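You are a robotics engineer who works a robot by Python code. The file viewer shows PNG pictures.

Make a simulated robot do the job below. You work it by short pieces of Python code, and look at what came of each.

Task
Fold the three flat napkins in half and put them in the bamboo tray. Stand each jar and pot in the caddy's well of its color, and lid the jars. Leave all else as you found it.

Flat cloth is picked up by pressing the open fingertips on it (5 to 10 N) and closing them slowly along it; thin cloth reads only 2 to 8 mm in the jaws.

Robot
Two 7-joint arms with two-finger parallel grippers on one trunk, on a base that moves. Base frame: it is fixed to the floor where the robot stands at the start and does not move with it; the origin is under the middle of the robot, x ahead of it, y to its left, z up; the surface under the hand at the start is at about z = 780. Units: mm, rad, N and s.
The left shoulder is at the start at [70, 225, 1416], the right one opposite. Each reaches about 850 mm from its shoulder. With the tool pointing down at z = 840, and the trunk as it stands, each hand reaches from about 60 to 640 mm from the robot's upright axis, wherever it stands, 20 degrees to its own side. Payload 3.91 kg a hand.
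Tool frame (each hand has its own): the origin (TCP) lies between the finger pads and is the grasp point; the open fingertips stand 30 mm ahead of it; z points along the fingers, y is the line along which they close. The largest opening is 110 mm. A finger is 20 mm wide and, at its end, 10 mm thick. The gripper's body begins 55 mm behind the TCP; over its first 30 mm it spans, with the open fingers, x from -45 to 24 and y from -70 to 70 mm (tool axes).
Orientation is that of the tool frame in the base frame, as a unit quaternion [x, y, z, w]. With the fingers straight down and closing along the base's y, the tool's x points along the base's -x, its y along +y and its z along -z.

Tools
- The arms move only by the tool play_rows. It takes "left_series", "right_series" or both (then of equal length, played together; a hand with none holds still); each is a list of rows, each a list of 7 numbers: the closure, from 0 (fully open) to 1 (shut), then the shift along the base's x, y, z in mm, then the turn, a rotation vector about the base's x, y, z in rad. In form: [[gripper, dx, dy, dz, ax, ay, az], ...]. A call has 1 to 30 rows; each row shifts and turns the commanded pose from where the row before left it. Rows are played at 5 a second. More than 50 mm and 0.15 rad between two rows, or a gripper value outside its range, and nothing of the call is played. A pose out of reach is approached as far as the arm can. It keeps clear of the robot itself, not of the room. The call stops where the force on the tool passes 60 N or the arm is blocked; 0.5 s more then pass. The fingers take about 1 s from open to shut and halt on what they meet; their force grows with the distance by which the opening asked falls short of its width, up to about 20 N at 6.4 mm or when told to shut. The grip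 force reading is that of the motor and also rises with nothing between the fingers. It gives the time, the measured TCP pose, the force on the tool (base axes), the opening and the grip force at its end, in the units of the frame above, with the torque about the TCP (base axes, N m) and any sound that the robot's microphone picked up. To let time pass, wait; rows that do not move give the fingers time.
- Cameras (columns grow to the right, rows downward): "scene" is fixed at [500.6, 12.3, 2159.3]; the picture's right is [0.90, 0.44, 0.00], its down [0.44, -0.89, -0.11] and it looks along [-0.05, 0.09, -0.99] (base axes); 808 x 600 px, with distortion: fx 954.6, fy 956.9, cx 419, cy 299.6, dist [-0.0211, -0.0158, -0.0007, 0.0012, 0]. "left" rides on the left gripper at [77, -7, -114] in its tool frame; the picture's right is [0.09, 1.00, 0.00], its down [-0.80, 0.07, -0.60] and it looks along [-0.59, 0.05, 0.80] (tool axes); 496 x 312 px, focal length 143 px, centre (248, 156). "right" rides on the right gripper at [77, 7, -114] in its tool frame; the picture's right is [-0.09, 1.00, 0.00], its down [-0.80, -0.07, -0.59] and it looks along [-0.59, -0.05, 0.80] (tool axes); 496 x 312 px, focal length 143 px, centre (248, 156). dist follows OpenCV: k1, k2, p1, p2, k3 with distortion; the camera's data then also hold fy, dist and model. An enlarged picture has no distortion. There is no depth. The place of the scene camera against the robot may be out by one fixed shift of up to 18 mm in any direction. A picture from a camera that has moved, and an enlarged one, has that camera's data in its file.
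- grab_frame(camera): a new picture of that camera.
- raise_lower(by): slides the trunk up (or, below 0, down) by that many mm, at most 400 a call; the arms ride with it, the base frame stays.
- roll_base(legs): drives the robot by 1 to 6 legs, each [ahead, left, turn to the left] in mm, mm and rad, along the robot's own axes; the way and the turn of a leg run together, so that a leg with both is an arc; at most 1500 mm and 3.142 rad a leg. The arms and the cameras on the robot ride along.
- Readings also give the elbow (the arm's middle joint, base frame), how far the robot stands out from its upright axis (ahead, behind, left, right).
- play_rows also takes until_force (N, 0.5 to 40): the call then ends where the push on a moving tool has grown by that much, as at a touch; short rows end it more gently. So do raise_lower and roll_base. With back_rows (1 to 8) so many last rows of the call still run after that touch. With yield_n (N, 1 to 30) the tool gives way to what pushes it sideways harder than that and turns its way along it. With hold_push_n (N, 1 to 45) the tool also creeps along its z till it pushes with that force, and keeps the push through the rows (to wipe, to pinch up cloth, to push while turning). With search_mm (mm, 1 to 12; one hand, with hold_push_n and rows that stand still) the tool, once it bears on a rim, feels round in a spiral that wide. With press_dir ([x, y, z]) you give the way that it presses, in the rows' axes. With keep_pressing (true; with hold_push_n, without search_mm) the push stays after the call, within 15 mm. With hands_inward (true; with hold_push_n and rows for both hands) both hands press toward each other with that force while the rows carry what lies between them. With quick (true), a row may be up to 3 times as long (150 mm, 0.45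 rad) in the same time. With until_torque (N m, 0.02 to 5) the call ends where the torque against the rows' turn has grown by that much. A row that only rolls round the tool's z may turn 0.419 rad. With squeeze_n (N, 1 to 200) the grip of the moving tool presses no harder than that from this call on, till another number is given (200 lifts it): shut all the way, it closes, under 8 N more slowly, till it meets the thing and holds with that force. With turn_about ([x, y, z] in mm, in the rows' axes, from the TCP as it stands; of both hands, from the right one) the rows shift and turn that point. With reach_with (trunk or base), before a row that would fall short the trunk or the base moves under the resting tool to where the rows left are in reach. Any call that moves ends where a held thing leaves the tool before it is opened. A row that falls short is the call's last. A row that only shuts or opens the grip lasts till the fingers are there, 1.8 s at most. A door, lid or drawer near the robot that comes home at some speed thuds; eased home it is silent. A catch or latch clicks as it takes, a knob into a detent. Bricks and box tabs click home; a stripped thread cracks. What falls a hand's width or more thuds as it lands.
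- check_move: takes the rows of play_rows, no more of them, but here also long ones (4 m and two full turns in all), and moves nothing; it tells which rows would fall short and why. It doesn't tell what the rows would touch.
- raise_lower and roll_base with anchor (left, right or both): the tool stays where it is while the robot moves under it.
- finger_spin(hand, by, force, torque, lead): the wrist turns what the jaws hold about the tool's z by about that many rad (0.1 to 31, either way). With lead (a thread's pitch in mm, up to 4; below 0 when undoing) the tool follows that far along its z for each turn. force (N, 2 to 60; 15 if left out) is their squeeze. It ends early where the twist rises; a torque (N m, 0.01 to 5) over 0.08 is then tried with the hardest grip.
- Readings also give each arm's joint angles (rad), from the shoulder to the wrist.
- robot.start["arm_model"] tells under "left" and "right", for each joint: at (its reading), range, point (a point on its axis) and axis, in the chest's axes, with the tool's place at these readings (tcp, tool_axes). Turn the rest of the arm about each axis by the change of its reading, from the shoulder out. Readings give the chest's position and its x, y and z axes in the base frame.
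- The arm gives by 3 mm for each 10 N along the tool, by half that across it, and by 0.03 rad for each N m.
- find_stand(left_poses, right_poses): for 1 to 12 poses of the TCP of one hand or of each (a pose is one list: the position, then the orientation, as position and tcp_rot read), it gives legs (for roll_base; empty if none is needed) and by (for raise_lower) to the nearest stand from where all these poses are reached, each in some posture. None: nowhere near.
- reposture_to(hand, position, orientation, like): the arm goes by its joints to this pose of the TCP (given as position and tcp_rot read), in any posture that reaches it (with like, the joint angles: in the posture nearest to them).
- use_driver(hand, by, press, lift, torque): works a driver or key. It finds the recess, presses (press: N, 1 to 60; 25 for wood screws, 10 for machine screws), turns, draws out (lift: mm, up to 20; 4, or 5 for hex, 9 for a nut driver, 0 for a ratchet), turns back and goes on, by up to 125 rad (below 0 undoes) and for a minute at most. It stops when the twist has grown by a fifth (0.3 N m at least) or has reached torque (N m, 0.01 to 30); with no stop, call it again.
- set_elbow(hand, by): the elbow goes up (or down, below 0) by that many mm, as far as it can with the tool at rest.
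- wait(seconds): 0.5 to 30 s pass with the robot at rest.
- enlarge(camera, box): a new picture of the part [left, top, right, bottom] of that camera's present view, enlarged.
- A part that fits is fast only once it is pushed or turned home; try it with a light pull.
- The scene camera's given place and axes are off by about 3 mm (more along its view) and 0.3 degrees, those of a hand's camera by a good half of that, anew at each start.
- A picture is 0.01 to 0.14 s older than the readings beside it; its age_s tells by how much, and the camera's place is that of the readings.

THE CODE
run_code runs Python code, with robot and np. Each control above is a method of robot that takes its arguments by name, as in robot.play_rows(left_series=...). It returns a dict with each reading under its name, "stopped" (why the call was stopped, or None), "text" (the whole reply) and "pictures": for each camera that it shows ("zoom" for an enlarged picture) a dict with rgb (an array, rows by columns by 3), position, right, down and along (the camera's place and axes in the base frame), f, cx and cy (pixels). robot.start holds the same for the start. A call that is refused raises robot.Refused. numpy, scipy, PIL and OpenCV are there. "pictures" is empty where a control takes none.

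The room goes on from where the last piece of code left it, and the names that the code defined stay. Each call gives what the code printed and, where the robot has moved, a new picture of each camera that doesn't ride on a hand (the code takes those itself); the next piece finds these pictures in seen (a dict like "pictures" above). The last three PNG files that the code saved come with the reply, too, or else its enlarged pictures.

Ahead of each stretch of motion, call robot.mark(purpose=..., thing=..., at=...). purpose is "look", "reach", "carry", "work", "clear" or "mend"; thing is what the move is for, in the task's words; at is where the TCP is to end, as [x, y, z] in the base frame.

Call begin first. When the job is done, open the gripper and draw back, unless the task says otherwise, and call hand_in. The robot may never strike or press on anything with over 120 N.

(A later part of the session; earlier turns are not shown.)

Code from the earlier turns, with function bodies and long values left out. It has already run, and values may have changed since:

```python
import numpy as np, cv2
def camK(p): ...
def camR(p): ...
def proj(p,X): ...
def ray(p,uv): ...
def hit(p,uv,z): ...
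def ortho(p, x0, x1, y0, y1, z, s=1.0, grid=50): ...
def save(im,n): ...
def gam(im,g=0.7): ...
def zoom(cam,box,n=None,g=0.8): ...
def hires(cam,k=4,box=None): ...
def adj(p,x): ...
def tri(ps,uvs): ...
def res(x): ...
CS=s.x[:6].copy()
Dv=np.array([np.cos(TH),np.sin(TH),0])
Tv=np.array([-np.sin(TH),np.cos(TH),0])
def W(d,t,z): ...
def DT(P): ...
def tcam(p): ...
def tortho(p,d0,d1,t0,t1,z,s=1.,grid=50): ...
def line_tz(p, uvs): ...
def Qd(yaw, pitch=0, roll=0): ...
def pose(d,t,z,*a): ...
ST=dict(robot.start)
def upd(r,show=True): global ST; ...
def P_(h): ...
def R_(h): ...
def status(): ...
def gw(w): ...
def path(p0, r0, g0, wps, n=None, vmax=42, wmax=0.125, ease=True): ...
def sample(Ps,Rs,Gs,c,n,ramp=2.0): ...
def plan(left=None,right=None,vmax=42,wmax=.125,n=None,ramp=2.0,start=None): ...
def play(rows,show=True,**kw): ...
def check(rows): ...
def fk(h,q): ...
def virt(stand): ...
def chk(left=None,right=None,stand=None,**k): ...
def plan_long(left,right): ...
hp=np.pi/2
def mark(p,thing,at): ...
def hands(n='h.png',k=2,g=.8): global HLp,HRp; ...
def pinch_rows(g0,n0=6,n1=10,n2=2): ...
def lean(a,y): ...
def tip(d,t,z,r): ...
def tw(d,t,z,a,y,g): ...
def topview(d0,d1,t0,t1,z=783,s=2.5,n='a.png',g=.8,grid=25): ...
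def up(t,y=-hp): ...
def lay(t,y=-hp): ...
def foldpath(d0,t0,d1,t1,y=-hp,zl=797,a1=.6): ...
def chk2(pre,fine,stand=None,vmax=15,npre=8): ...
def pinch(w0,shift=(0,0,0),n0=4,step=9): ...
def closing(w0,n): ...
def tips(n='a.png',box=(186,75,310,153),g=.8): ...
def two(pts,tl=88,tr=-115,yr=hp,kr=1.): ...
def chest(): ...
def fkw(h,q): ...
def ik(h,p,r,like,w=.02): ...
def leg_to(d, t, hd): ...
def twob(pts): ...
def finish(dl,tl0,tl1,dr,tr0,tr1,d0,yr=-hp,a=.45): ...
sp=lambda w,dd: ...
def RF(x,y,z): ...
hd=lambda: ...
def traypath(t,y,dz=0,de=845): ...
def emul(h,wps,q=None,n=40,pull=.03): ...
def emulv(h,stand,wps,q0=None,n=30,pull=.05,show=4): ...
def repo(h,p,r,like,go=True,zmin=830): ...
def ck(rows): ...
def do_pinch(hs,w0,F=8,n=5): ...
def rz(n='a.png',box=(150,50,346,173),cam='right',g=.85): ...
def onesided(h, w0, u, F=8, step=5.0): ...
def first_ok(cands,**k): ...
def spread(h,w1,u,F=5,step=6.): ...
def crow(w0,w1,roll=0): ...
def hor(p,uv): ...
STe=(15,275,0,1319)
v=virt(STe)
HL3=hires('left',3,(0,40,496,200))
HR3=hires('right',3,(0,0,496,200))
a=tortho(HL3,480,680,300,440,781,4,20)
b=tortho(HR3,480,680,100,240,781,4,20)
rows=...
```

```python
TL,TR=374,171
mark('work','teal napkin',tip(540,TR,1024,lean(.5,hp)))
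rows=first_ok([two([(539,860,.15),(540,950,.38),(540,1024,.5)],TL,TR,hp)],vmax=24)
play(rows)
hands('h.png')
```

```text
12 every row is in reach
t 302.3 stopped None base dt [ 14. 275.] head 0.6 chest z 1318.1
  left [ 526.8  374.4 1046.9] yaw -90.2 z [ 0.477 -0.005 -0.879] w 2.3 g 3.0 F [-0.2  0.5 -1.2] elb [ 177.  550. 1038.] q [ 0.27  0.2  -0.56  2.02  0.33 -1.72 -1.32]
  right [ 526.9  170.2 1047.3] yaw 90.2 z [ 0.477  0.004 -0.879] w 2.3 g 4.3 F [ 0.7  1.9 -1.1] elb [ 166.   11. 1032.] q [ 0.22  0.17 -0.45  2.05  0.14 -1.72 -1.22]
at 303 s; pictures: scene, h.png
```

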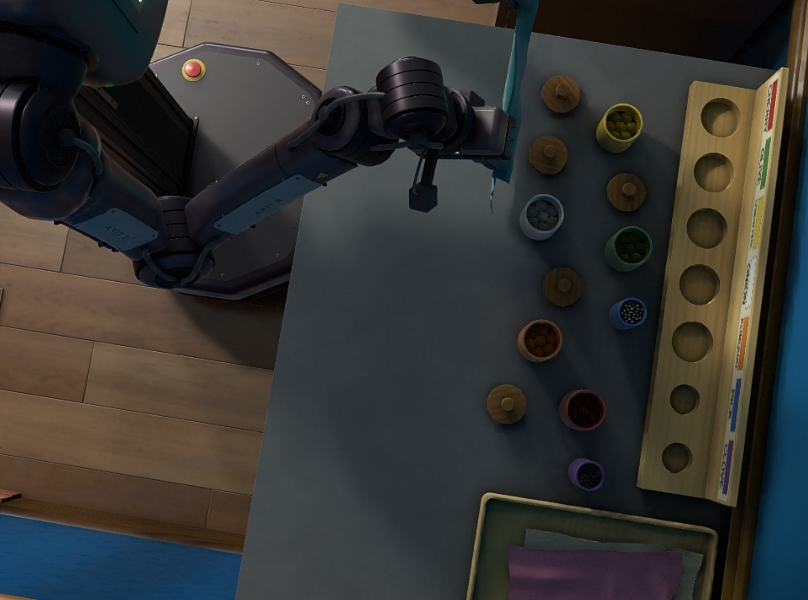

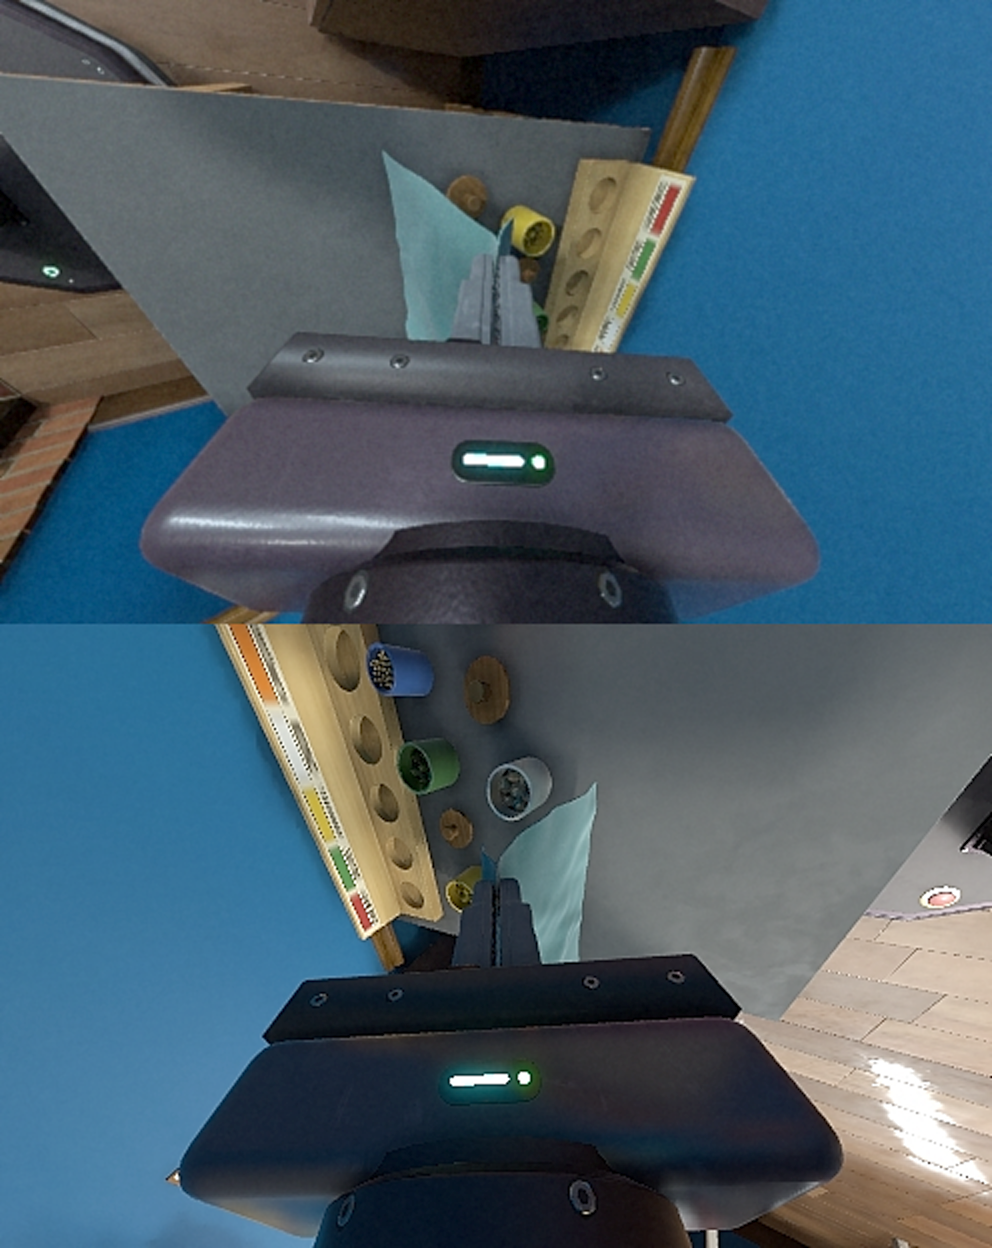

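```python
zs=adj(zoom('scene',(440,150,560,240),'a.png',.6),CS)
zr=zoom('right',(236,55,340,120),'z.png',.6)
print(zs['rgb'].shape,zr['rgb'].shape)
```

```text
(603, 808, 3) (312, 496, 3)
at 304 s; pictures: a.png, z.png
```

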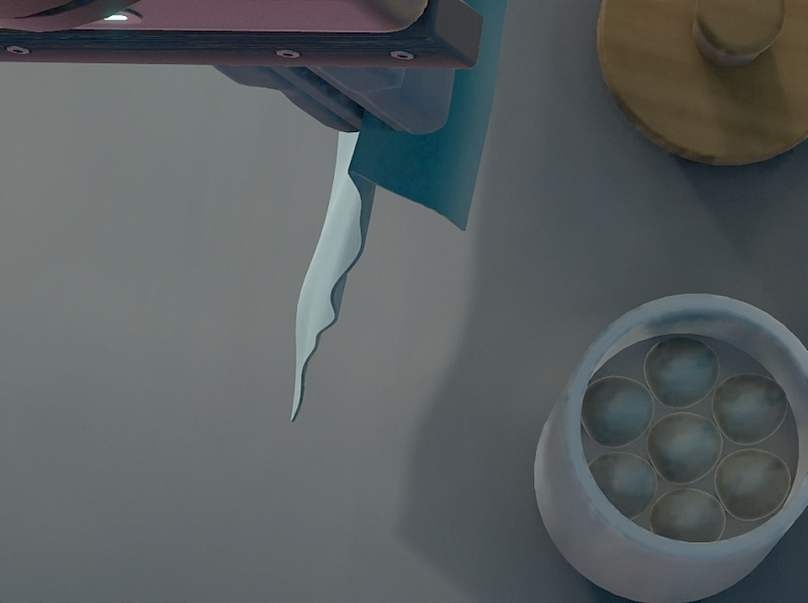

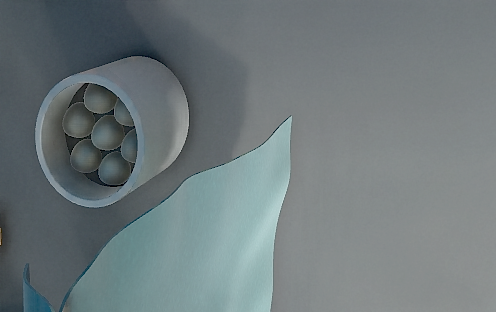

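```python
X=tri([zs,zr],[(293,421),(291,116)]);print(DT(X),proj(zs,X),proj(zr,X))
mark('work','teal napkin',tip(382,TR,885,lean(0,hp)))
rows=first_ok([two([(530,1003,.48),(475,983,.4),(430,945,.15),(382,885,0)],TL,TR,hp)],vmax=16,wmax=.08)
if rows and 785<DT(X)[2]<812:
    play(rows)
    HL=hires('left',3,(100,20,420,190));HR=hires('right',3,(80,20,400,190))
    a=tortho(HL,350,590,300,440,781,4,20);b=tortho(HR,350,590,110,250,781,4,20)
    save(gam(np.hstack([a,b]),.6),'a.png')
    p=topview(350,600,110,440,781,3,'b.png',.6,20)
```

```text
[541.48858539 151.56782067 798.19911139] [[294.18936076 418.11509151]] [[291.36708687 114.56857715]]
14 every row is in reach
t 307.7 stopped None base dt [ 14. 275.] head 0.6 chest z 1318.4
  left [381.9 374.1 914.9] yaw -90.1 z [ 0.002  0.001 -1.   ] w 2.3 g 2.7 F [0.4 0.7 1.9] elb [  79.  545. 1021.] q [-0.06  0.18 -0.57  2.01  0.39 -1.88 -1.37]
  right [381.6 170.9 914.7] yaw 90.0 z [ 0.004 -0.002 -1.   ] w 2.3 g 4.5 F [ 2.9 -0.6 -1.5] elb [  65.   18. 1021.] q [-0.13  0.14 -0.46  2.04  0.22 -1.87 -1.3 ]
at 308 s; pictures: scene, a.png, b.png
```

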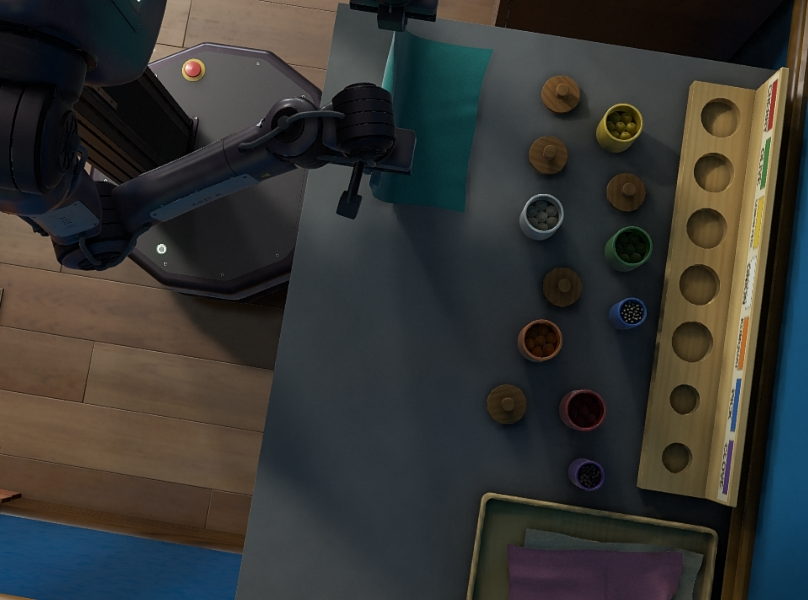

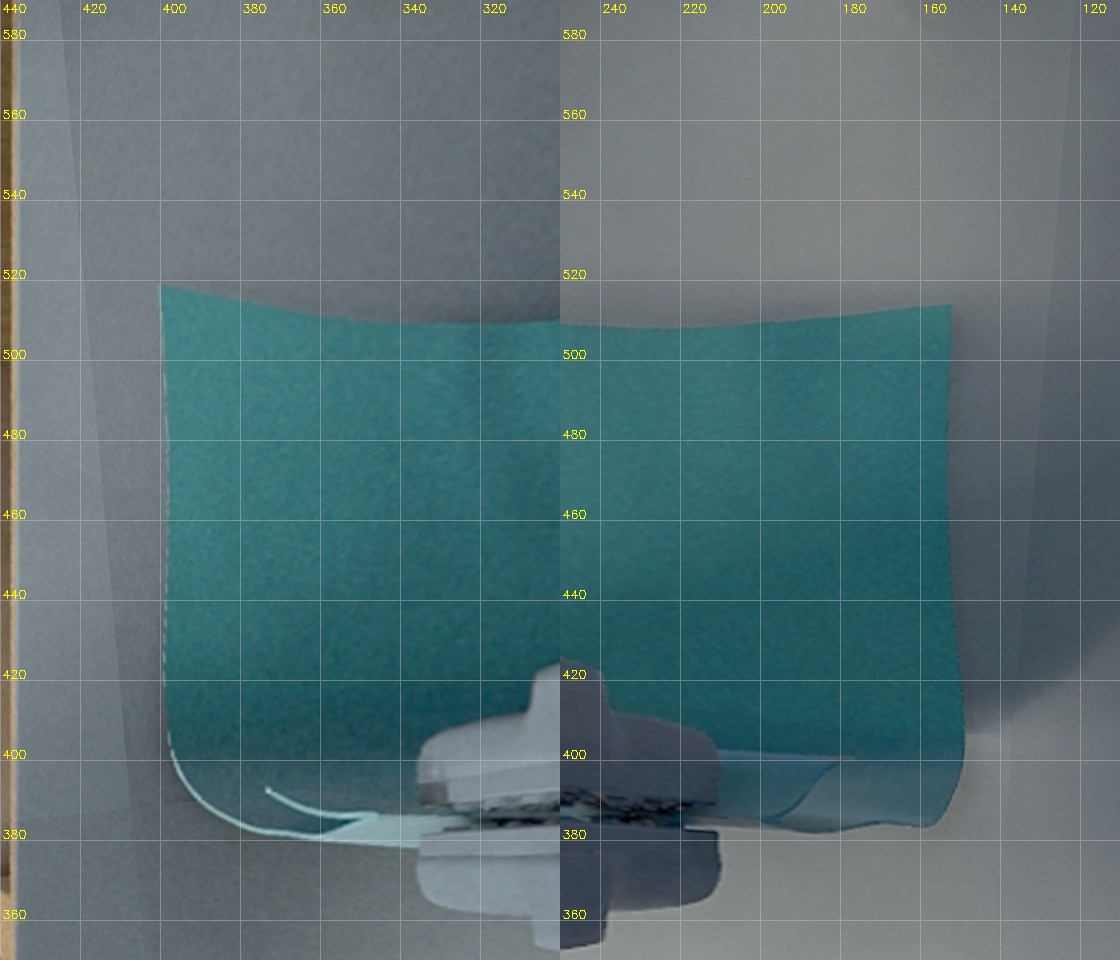

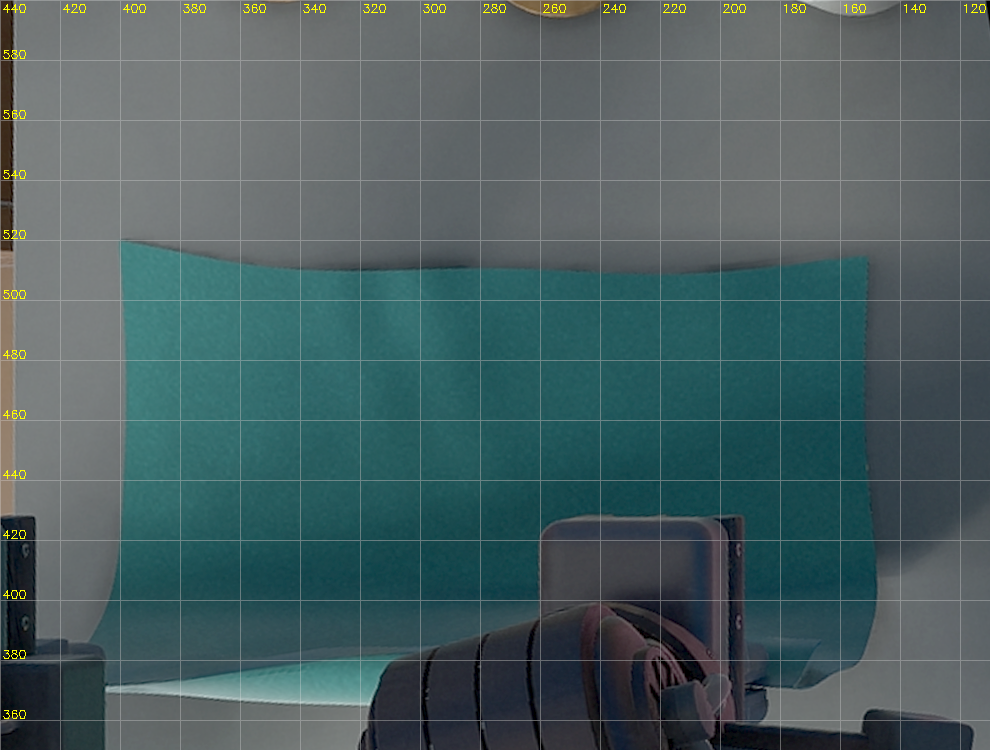

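```python
mark('work','teal napkin',tip(467,172.5,782,lean(0,hp)))
c=finish(472,374,375.5,467,171,172.5,382,yr=hp)
c['left'].append(tw(472,375.5,785,0,-hp,1));c['right'].append(tw(467,172.5,785,0,hp,1))
rows=first_ok([c],vmax=14,wmax=.09)
if rows:
    play(rows)
    HL=hires('left',3,(100,20,420,190));HR=hires('right',3,(80,20,400,190))
    a=tortho(HL,350,560,320,440,782,5,10);b=tortho(HR,350,560,110,230,782,5,10)
    save(gam(np.hstack([a,b]),.6),'a.png')
    p=topview(350,560,110,440,782,3,'b.png',.6,20)
```

```text
16 every row is in reach
t 312.3 stopped None base dt [ 14. 275.] head 0.6 chest z 1318.6
  left [472.  375.3 815.5] yaw -89.9 z [-0.006  0.001 -1.   ] w 2.3 g 2.9 F [-0.5  1.3  0.3] elb [ 128.  485. 1022.] q [ 0.1  -0.03 -0.36  1.48  0.21 -1.59 -1.43]
  right [467.6 172.  815. ] yaw 90.1 z [ 0.003  0.002 -1.   ] w 2.3 g 3.4 F [ 1.7 -2.3  0.9] elb [ 120.   64. 1020.] q [ 0.05 -0.02 -0.31  1.53  0.07 -1.58 -1.32]
at 312 s; pictures: scene, a.png, b.png
```

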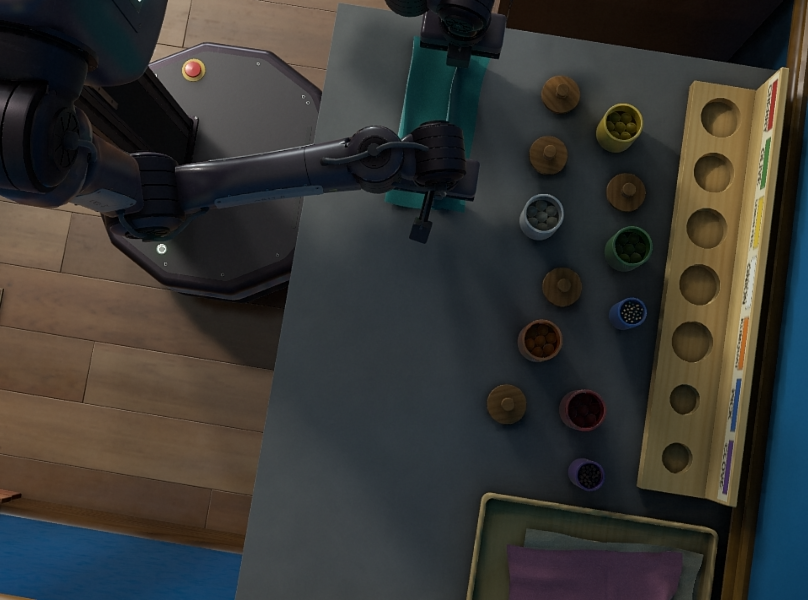

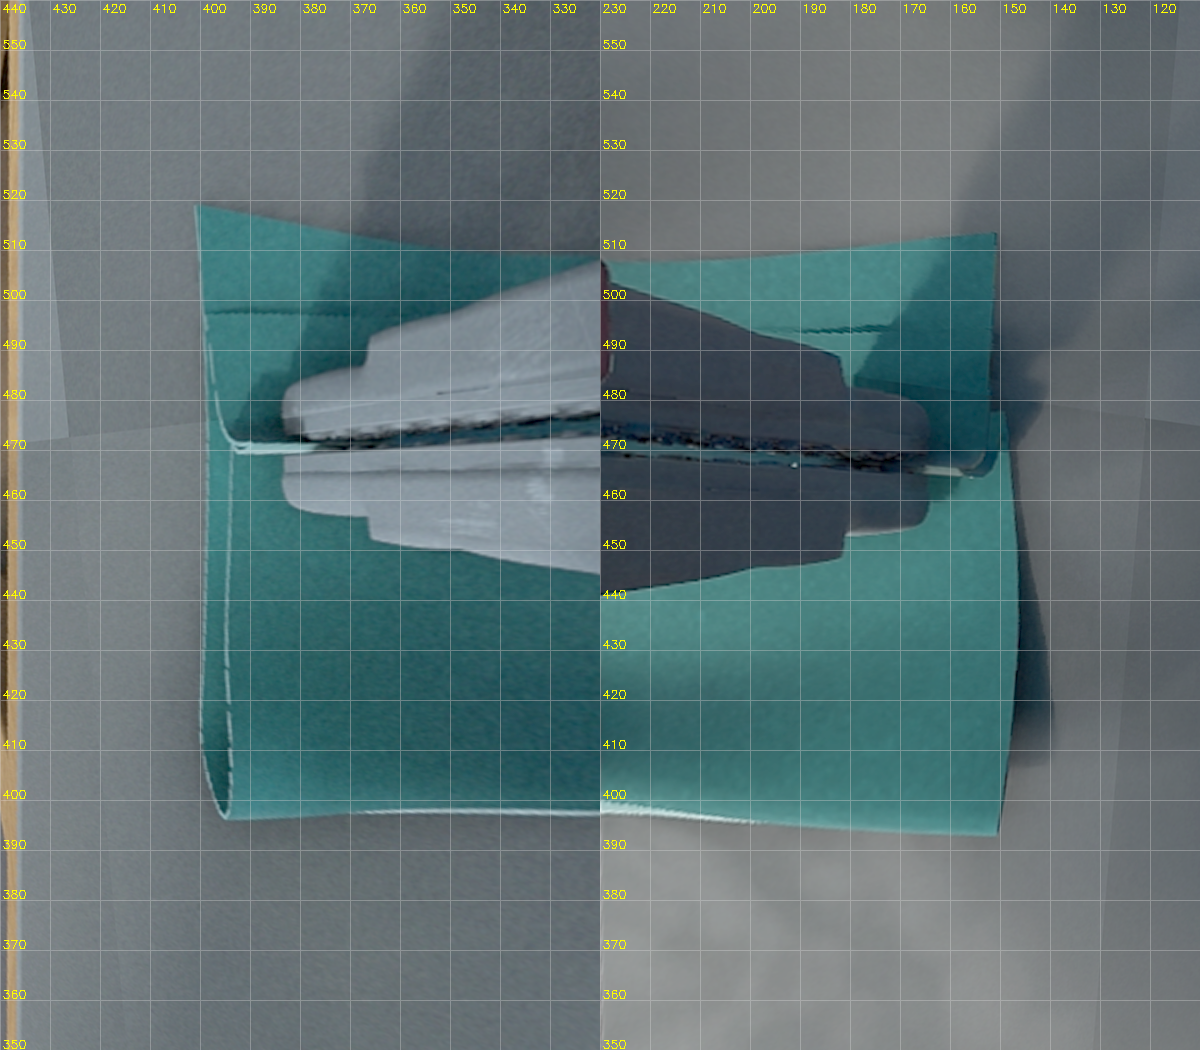

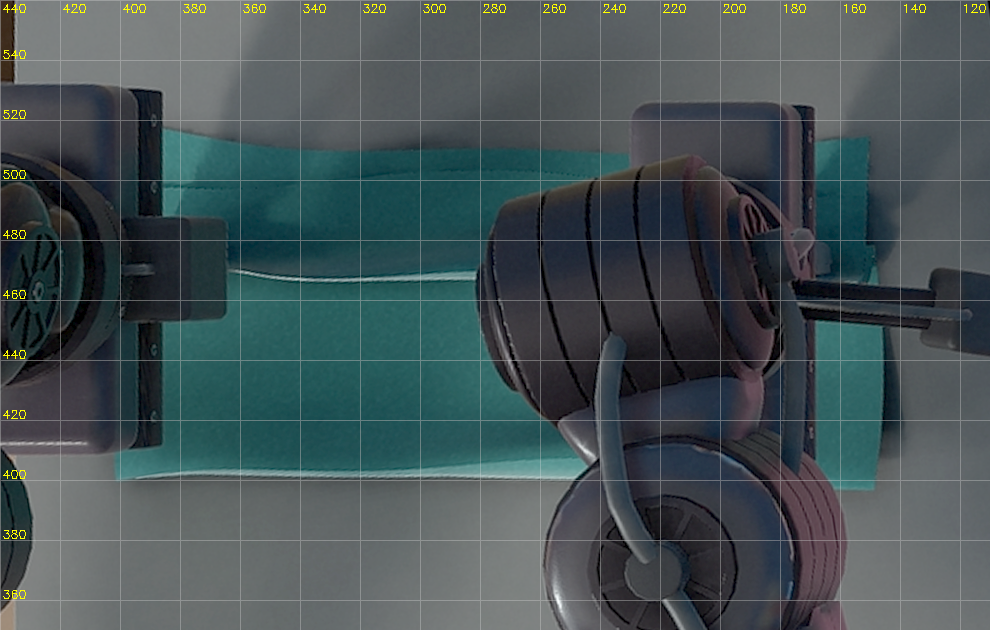

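```python
r=play({h+'_series':[[1,0,0,-3,0,0,0]]+[[1,0,0,0,0,0,0]]*4 for h in('left','right')},False,hold_push_n=5)
print([(round(ST[h+'_force'][2],1),round(P_(h)[2],1)) for h in('left','right')])
ws=[2.3,13,18.5,24]
r=play({h+'_series':[[gw(b)]+list(map(float,Dv*(b-a)/2))+[0,0,0] for a,b in zip(ws,ws[1:])]+[[gw(24),0,0,0,0,0,0]]*2 for h in('left','right')},hold_push_n=5)
HL=hires('left',3,(100,20,420,190));HR=hires('right',3,(80,20,400,190))
a=tortho(HL,370,550,320,440,782,5,10);b=tortho(HR,370,550,110,230,782,5,10)
save(gam(np.hstack([a,b]),.6),'a.png')
p=topview(350,560,110,440,782,3,'b.png',.6,20)
```

```text
[(5.0, np.float64(812.6)), (4.5, np.float64(812.6))]
t 314.9 stopped None base dt [ 14. 275.] head 0.7 chest z 1318.8
  left [482.5 374.8 811.9] yaw -89.9 z [-0.    -0.003 -1.   ] w 23.9 g 0.0 F [-2.4  0.7  4.3] elb [ 138.  481. 1024.] q [ 0.13 -0.05 -0.35  1.43  0.2  -1.57 -1.43]
  right [478.3 171.9 811.8] yaw 90.1 z [ 0.003 -0.    -1.   ] w 23.9 g 0.0 F [ 0.6 -0.6  3.2] elb [ 131.   66. 1022.] q [ 0.09 -0.03 -0.3   1.48  0.06 -1.57 -1.32]
at 315 s; pictures: scene, a.png, b.png
```

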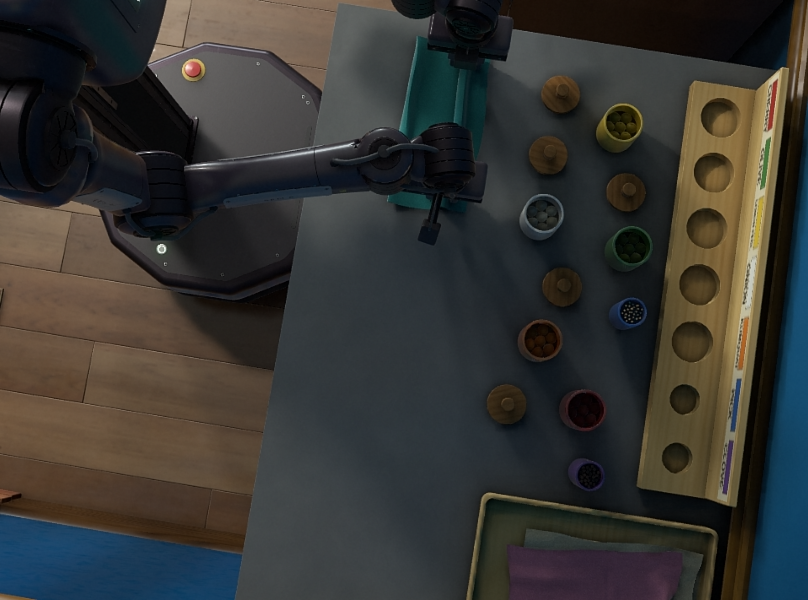

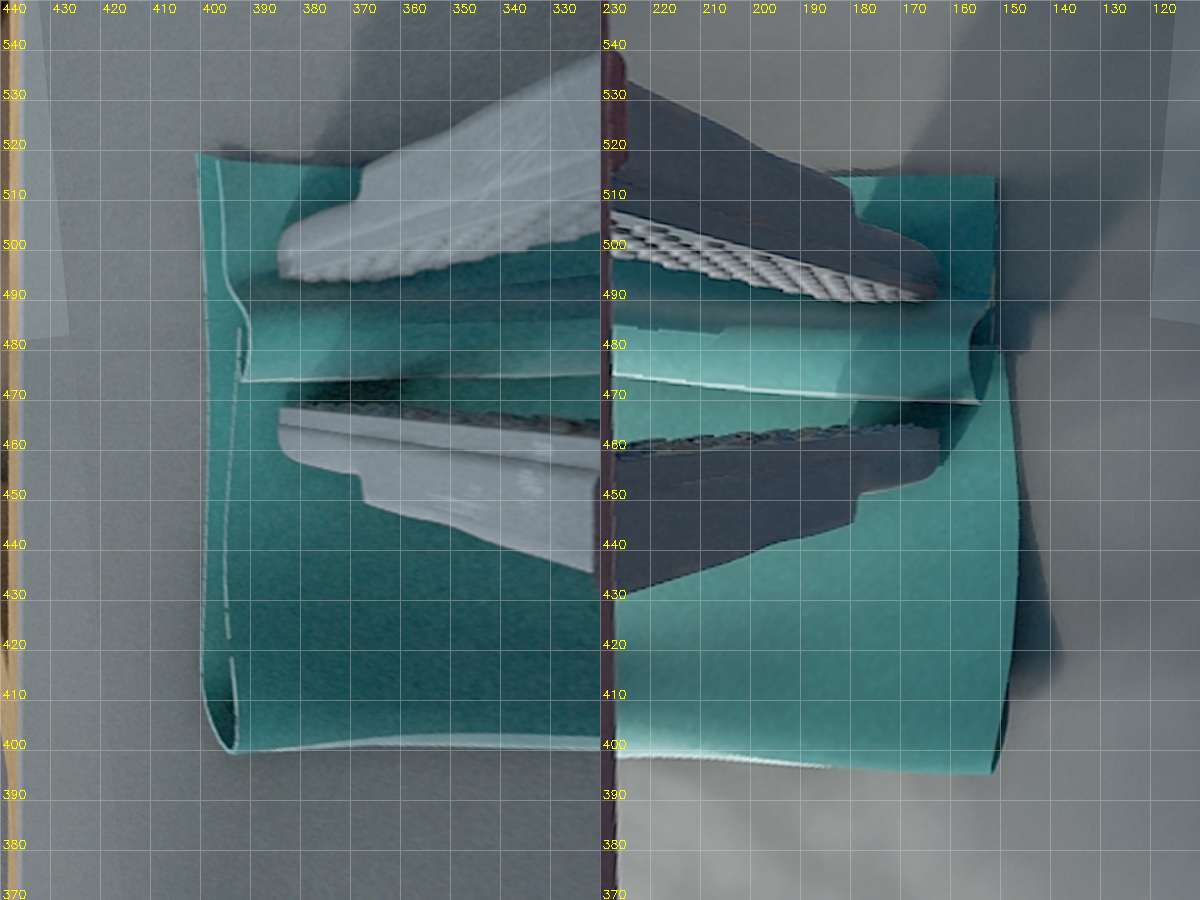

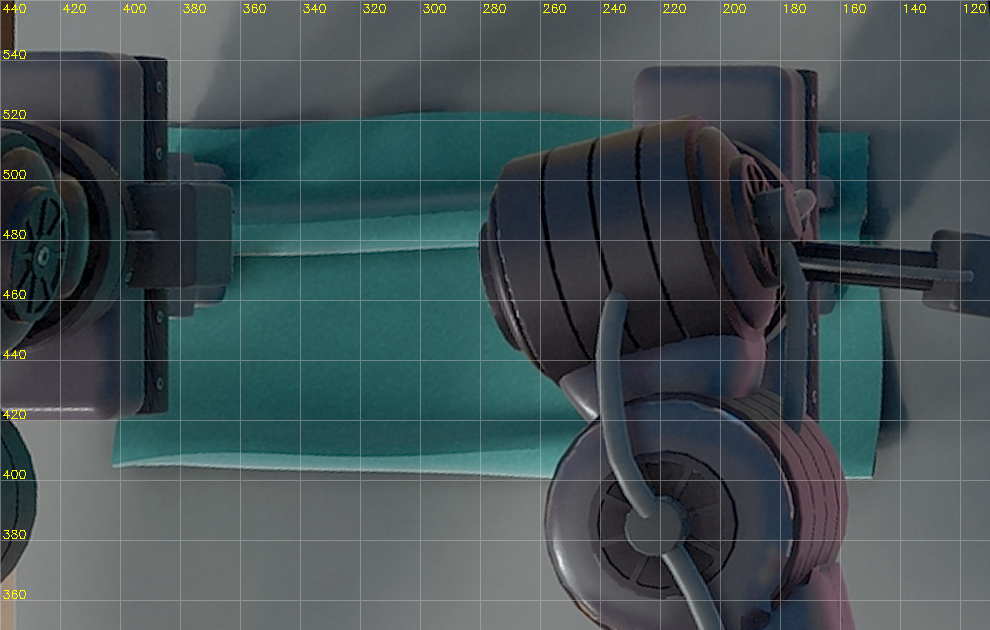

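```python
r=play({h+'_series':[[gw(24),0,0,0,0,0,0]]*4 for h in('left','right')},False,hold_push_n=9)
print([(round(ST[h+'_force'][2],1),round(P_(h)[2],1)) for h in('left','right')])
ws=[24,29,34,39,44]
r=play({h+'_series':[[gw(b)]+list(map(float,-Dv*(b-a)/2))+[0,0,0] for a,b in zip(ws,ws[1:])]+[[gw(44),0,0,0,0,0,0]]*1 for h in('left','right')},hold_push_n=9)
HL=hires('left',3,(100,20,420,190));HR=hires('right',3,(80,20,400,190))
a=tortho(HL,370,550,320,440,782,5,10);b=tortho(HR,370,550,110,230,782,5,10)
save(gam(np.hstack([a,b]),.6),'a.png')
p=topview(350,560,110,440,782,3,'b.png',.6,20)
```

```text
[(8.9, np.float64(811.7)), (9.7, np.float64(811.6))]
t 317.3 stopped None base dt [ 14. 275.] head 0.6 chest z 1318.7
  left [475.8 374.7 811.8] yaw -90.0 z [ 0.005 -0.004 -1.   ] w 43.9 g 0.1 F [3.7 1.2 8.7] elb [ 130.  483. 1023.] q [ 0.1  -0.04 -0.35  1.46  0.2  -1.56 -1.42]
  right [471.9 172.7 811.7] yaw 90.1 z [ 0.004 -0.002 -1.   ] w 43.9 g 0.1 F [ 6.  -1.   8.9] elb [ 125.   64. 1021.] q [ 0.07 -0.02 -0.31  1.5   0.07 -1.57 -1.31]
at 317 s; pictures: scene, a.png, b.png
```

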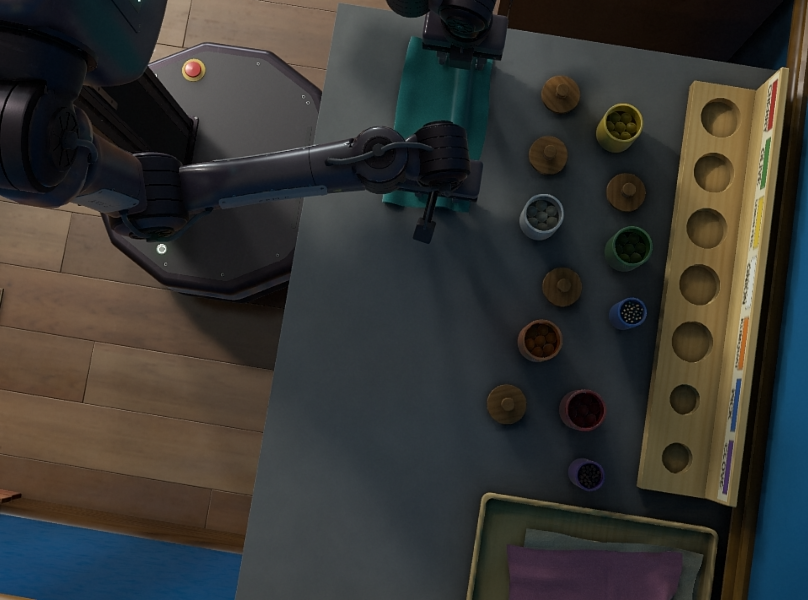

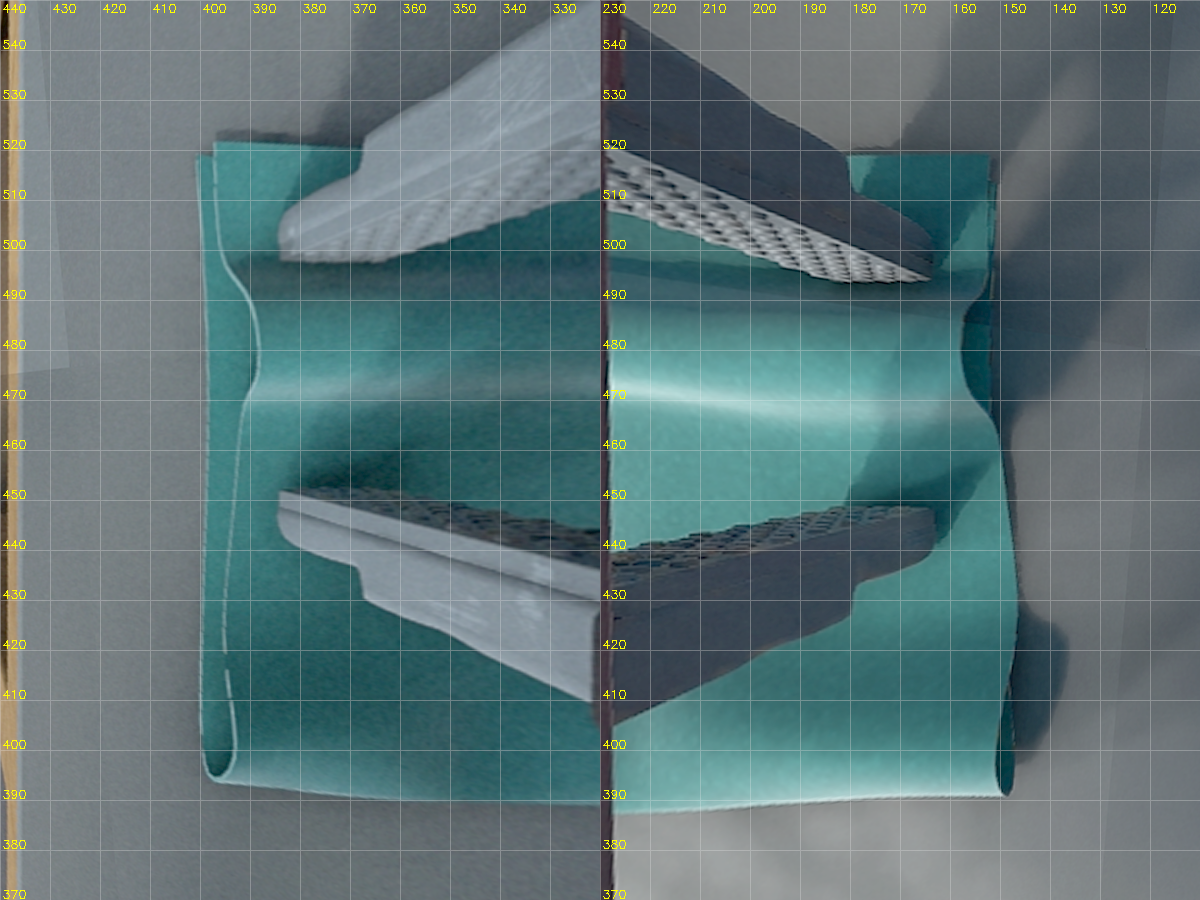

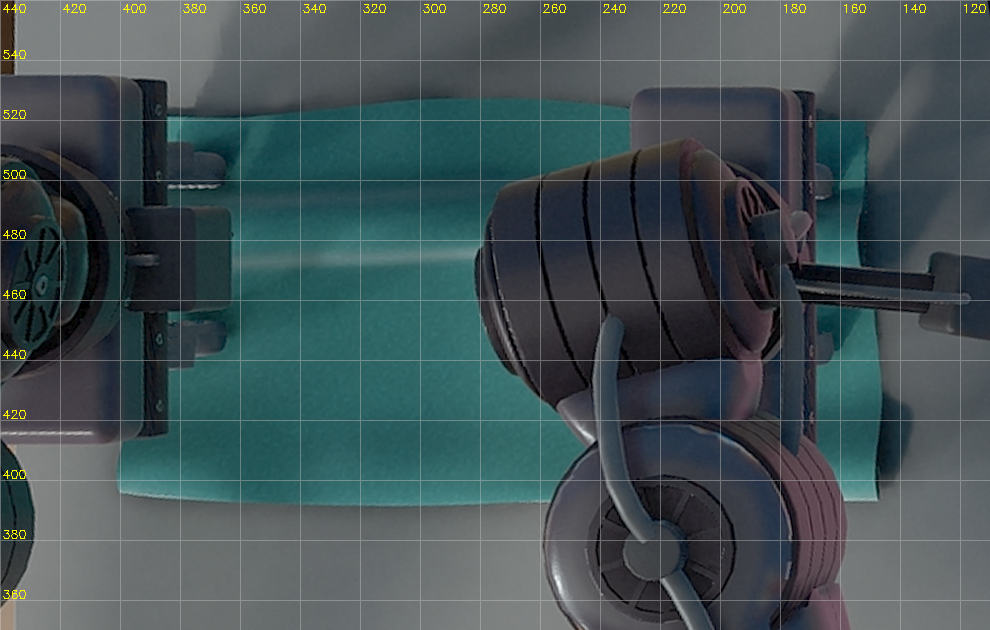

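```python
ws=[44,48,52,56]
r=play({h+'_series':[[gw(b)]+list(map(float,-Dv*3.6))+[0,0,0] for a,b in zip(ws,ws[1:])]+[[gw(56),0,0,0,0,0,0]]*1 for h in('left','right')},hold_push_n=8)
HL=hires('left',3,(100,20,420,190));HR=hires('right',3,(80,20,400,190))
a=tortho(HL,370,550,320,440,782,5,10);b=tortho(HR,370,550,110,230,782,5,10)
save(gam(np.hstack([a,b]),.6),'a.png')
```

```text
t 318.3 stopped None base dt [ 14. 275.] head 0.6 chest z 1318.7
  left [464.8 374.7 811.8] yaw -90.1 z [ 0.003 -0.    -1.   ] w 55.7 g 0.0 F [3.4 0.6 7.2] elb [ 121.  487. 1021.] q [ 0.07 -0.03 -0.37  1.5   0.2  -1.57 -1.42]
  right [460.5 172.1 811.8] yaw 90.0 z [ 0.002 -0.003 -1.   ] w 55.4 g 0.1 F [ 3.7 -2.3 10. ] elb [ 115.   61. 1020.] q [ 0.04 -0.01 -0.32  1.54  0.07 -1.57 -1.31]
at 318 s; pictures: scene, a.png
```

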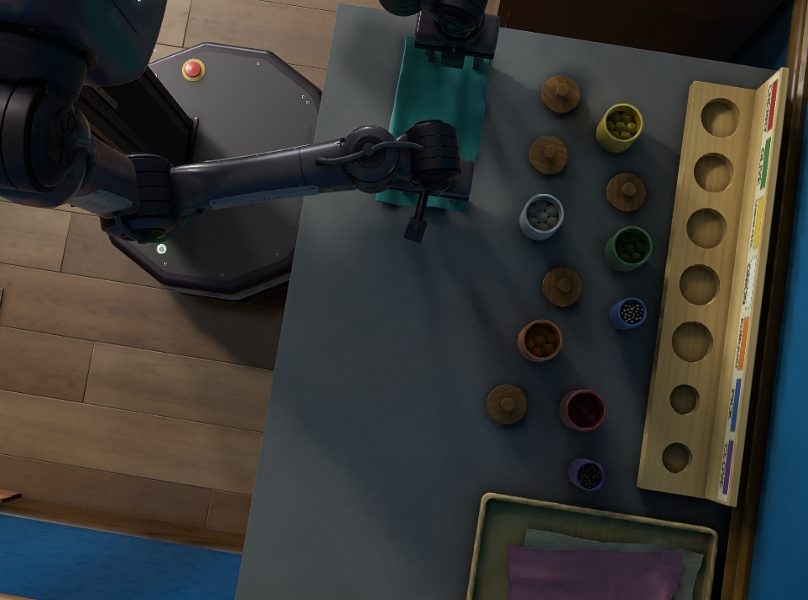

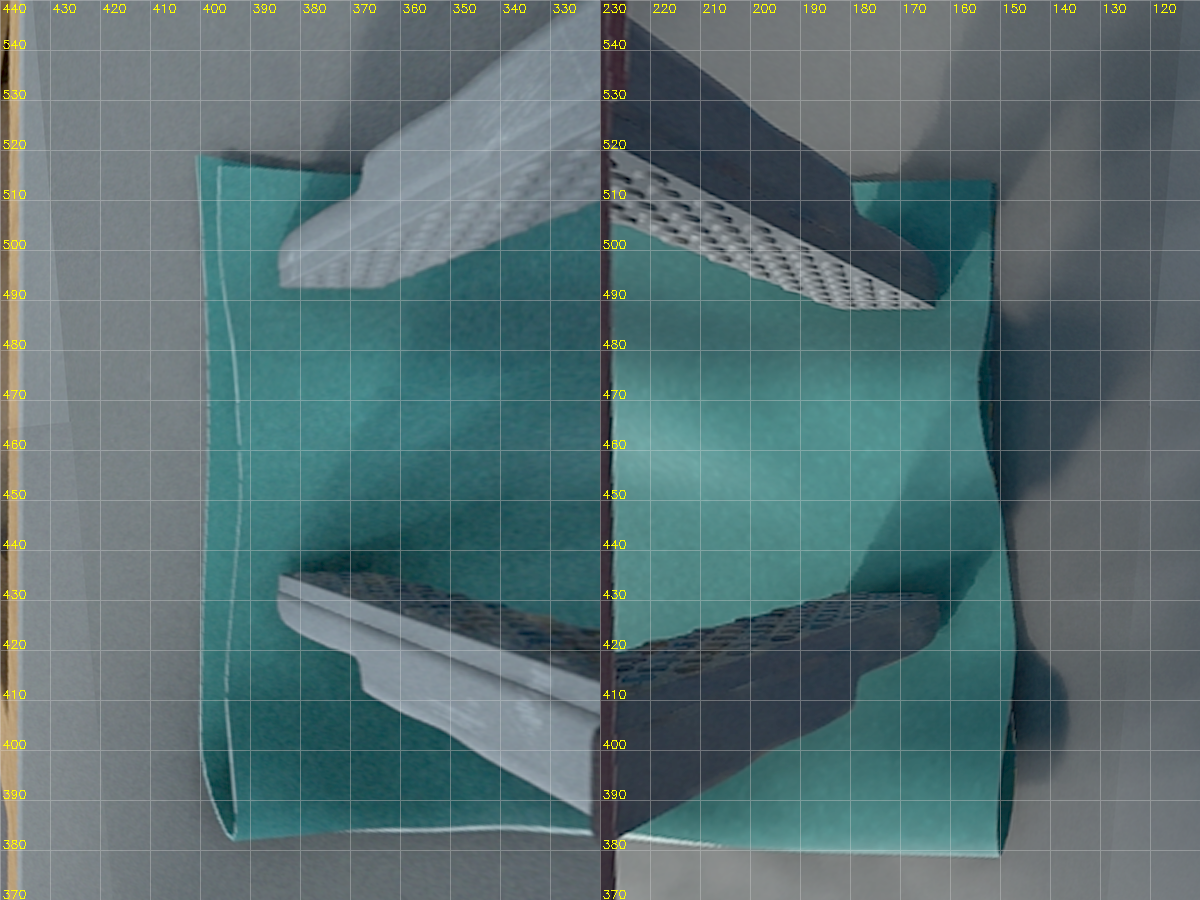

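```python
mark('reach','teal napkin',W(447,171,811))
rows=first_ok([dict(left=[tw(465,375,810,.03,-1.45,gw(56)),tw(475,390,860,.2,-.7,gw(66)),tw(490,410,900,.32,0,gw(76))],
                    right=[tw(459,172,803,0,1.45,gw(55)),tw(452,172,812,0,.7,gw(53)),tw(447,171,804,0,0,gw(52))])],vmax=30,wmax=.135)
if rows:
    play(rows)
    HR=hires('right',4,(150,60,350,180))
    save(gam(tortho(HR,360,530,100,260,782,6,10),.6),'a.png')
    p=topview(350,560,110,440,782,3,'b.png',.6,20)
```

```text
14 every row is in reach
t 322.8 stopped None base dt [ 14. 275.] head 0.6 chest z 1317.9
  left [477.9 410.5 924. ] yaw 0.2 z [ 0.31  -0.    -0.951] w 76.8 g 0.1 F [-1.7  1.7 -1.3] elb [ 120.  546. 1023.] q [ 0.08  0.18 -0.58  1.89  0.92 -1.6  -0.32]
  right [444.7 170.9 829.3] yaw -0.1 z [ 0.002 -0.    -1.   ] w 52.4 g 0.1 F [ 1.8 -1.6  0.7] elb [ 142.   58. 1023.] q [ 0.13  0.02 -0.58  1.5   1.21 -1.66 -0.62]
at 323 s; pictures: scene, a.png, b.png
```

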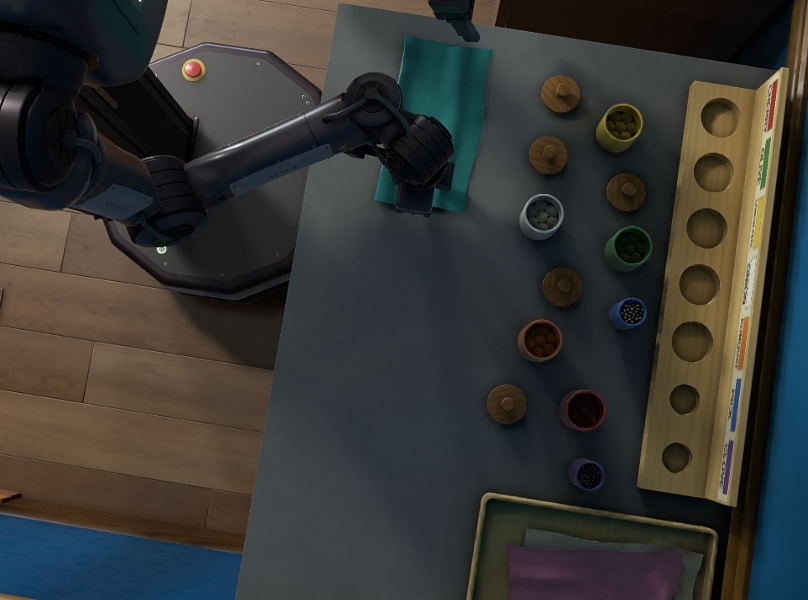

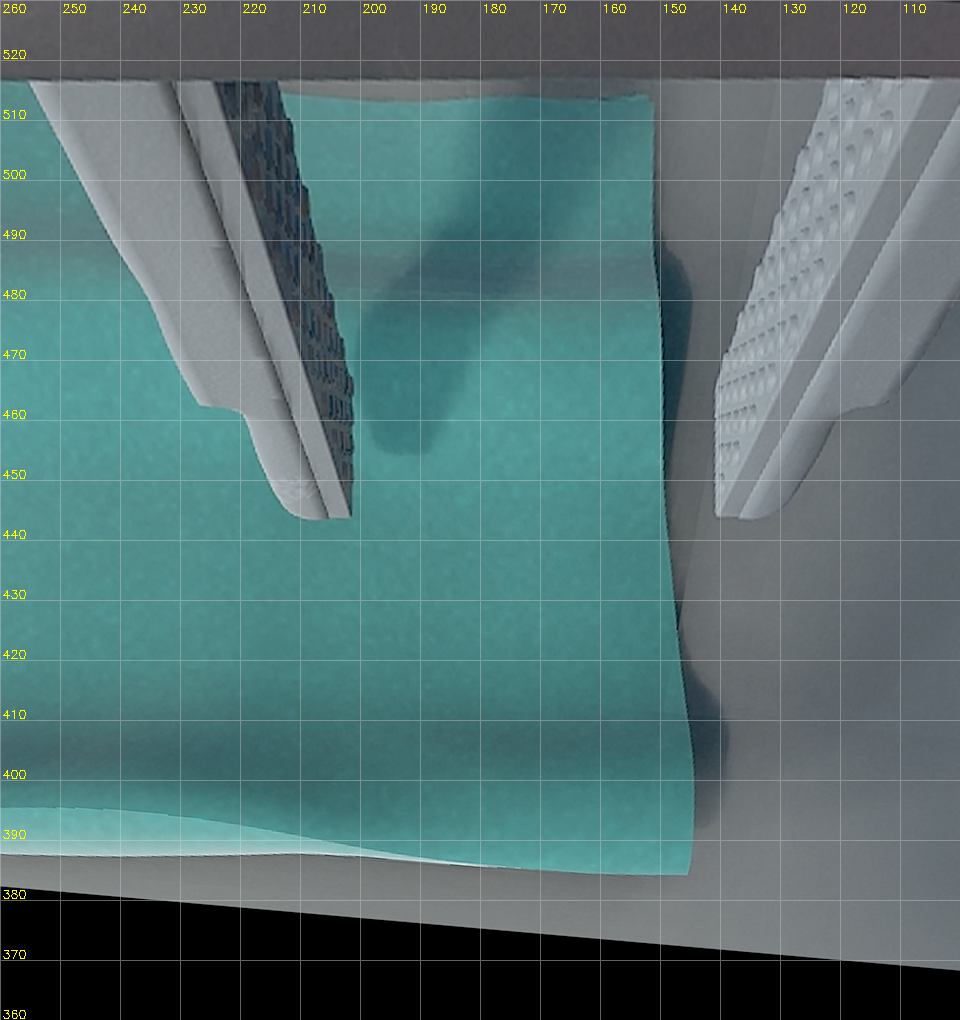

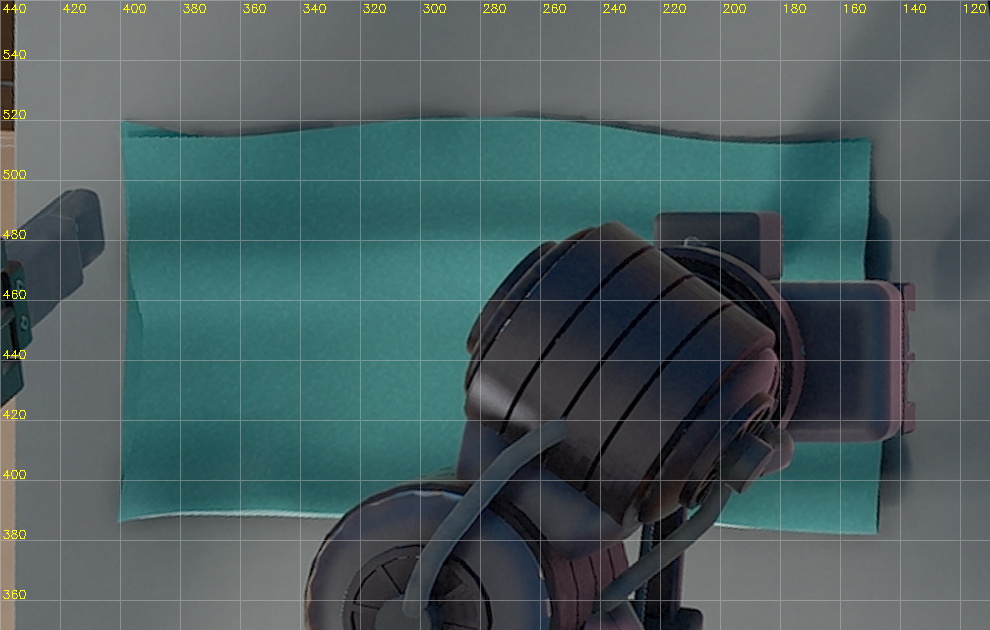

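```python
yp=0.
r_=Qd(yp,0,.014)
play(plan(right=[(W(449,171.5,813.5),r_,gw(52))],vmax=10))
r=play({'right_series':[[gw(52),0,0,0,0,0,0]]*5},hold_push_n=8)
u=Tv.copy();ax=Dv.copy()
ws=[52,47,42,37,32,27]
r=play({'right_series':[crow(a,b,.003) for a,b in zip(ws,ws[1:])]},hold_push_n=8)
z=zoom('right',(166,60,330,163));save(gam(cv2.resize(z['rgb'],None,fx=2.5,fy=2.5,interpolation=cv2.INTER_CUBIC),.7),'z.png')
```

```text
t 324.0 stopped None base dt [ 14. 275.] head 0.6 chest z 1317.9
  left [478.  410.6 924.2] yaw 0.2 z [ 0.31  -0.    -0.951] w 76.8 g 0.0 F [-1.4  1.7 -1.1] elb [ 120.  546. 1023.] q [ 0.08  0.18 -0.58  1.89  0.92 -1.6  -0.32]
  right [447.9 172.  813.8] yaw 0.1 z [ 0.002  0.016 -1.   ] w 52.4 g 0.1 F [ 3.6 -0.3 -1.5] elb [ 134.   82. 1023.] q [ 0.1  -0.07 -0.47  1.46  1.15 -1.57 -0.67]
t 325.2 stopped None base dt [ 14. 275.] head 0.6 chest z 1317.9
  left [478.  410.3 923.9] yaw 0.2 z [ 0.31  -0.    -0.951] w 76.8 g 0.0 F [-1.3  2.1 -1. ] elb [ 120.  545. 1023.] q [ 0.08  0.18 -0.58  1.88  0.92 -1.6  -0.32]
  right [448.5 171.7 810.8] yaw 0.0 z [-0.001  0.02  -1.   ] w 52.2 g 0.0 F [ 1.  -3.   8.8] elb [ 132.   87. 1023.] q [ 0.1  -0.09 -0.44  1.44  1.13 -1.55 -0.68]
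t 326.6 stopped None base dt [ 14. 275.] head 0.6 chest z 1317.9
  left [478.  410.3 924.2] yaw 0.2 z [ 0.31  -0.    -0.951] w 76.8 g 0.1 F [-0.8  2.1 -0.8] elb [ 120.  545. 1023.] q [ 0.08  0.18 -0.58  1.89  0.92 -1.6  -0.32]
  right [449.4 183.8 810.8] yaw 0.2 z [-0.001  0.033 -0.999] w 25.3 g 0.0 F [ 0.8 -5.3  8. ] elb [ 134.   95. 1025.] q [ 0.1  -0.11 -0.45  1.43  1.13 -1.54 -0.66]
at 327 s; pictures: scene, z.png
```

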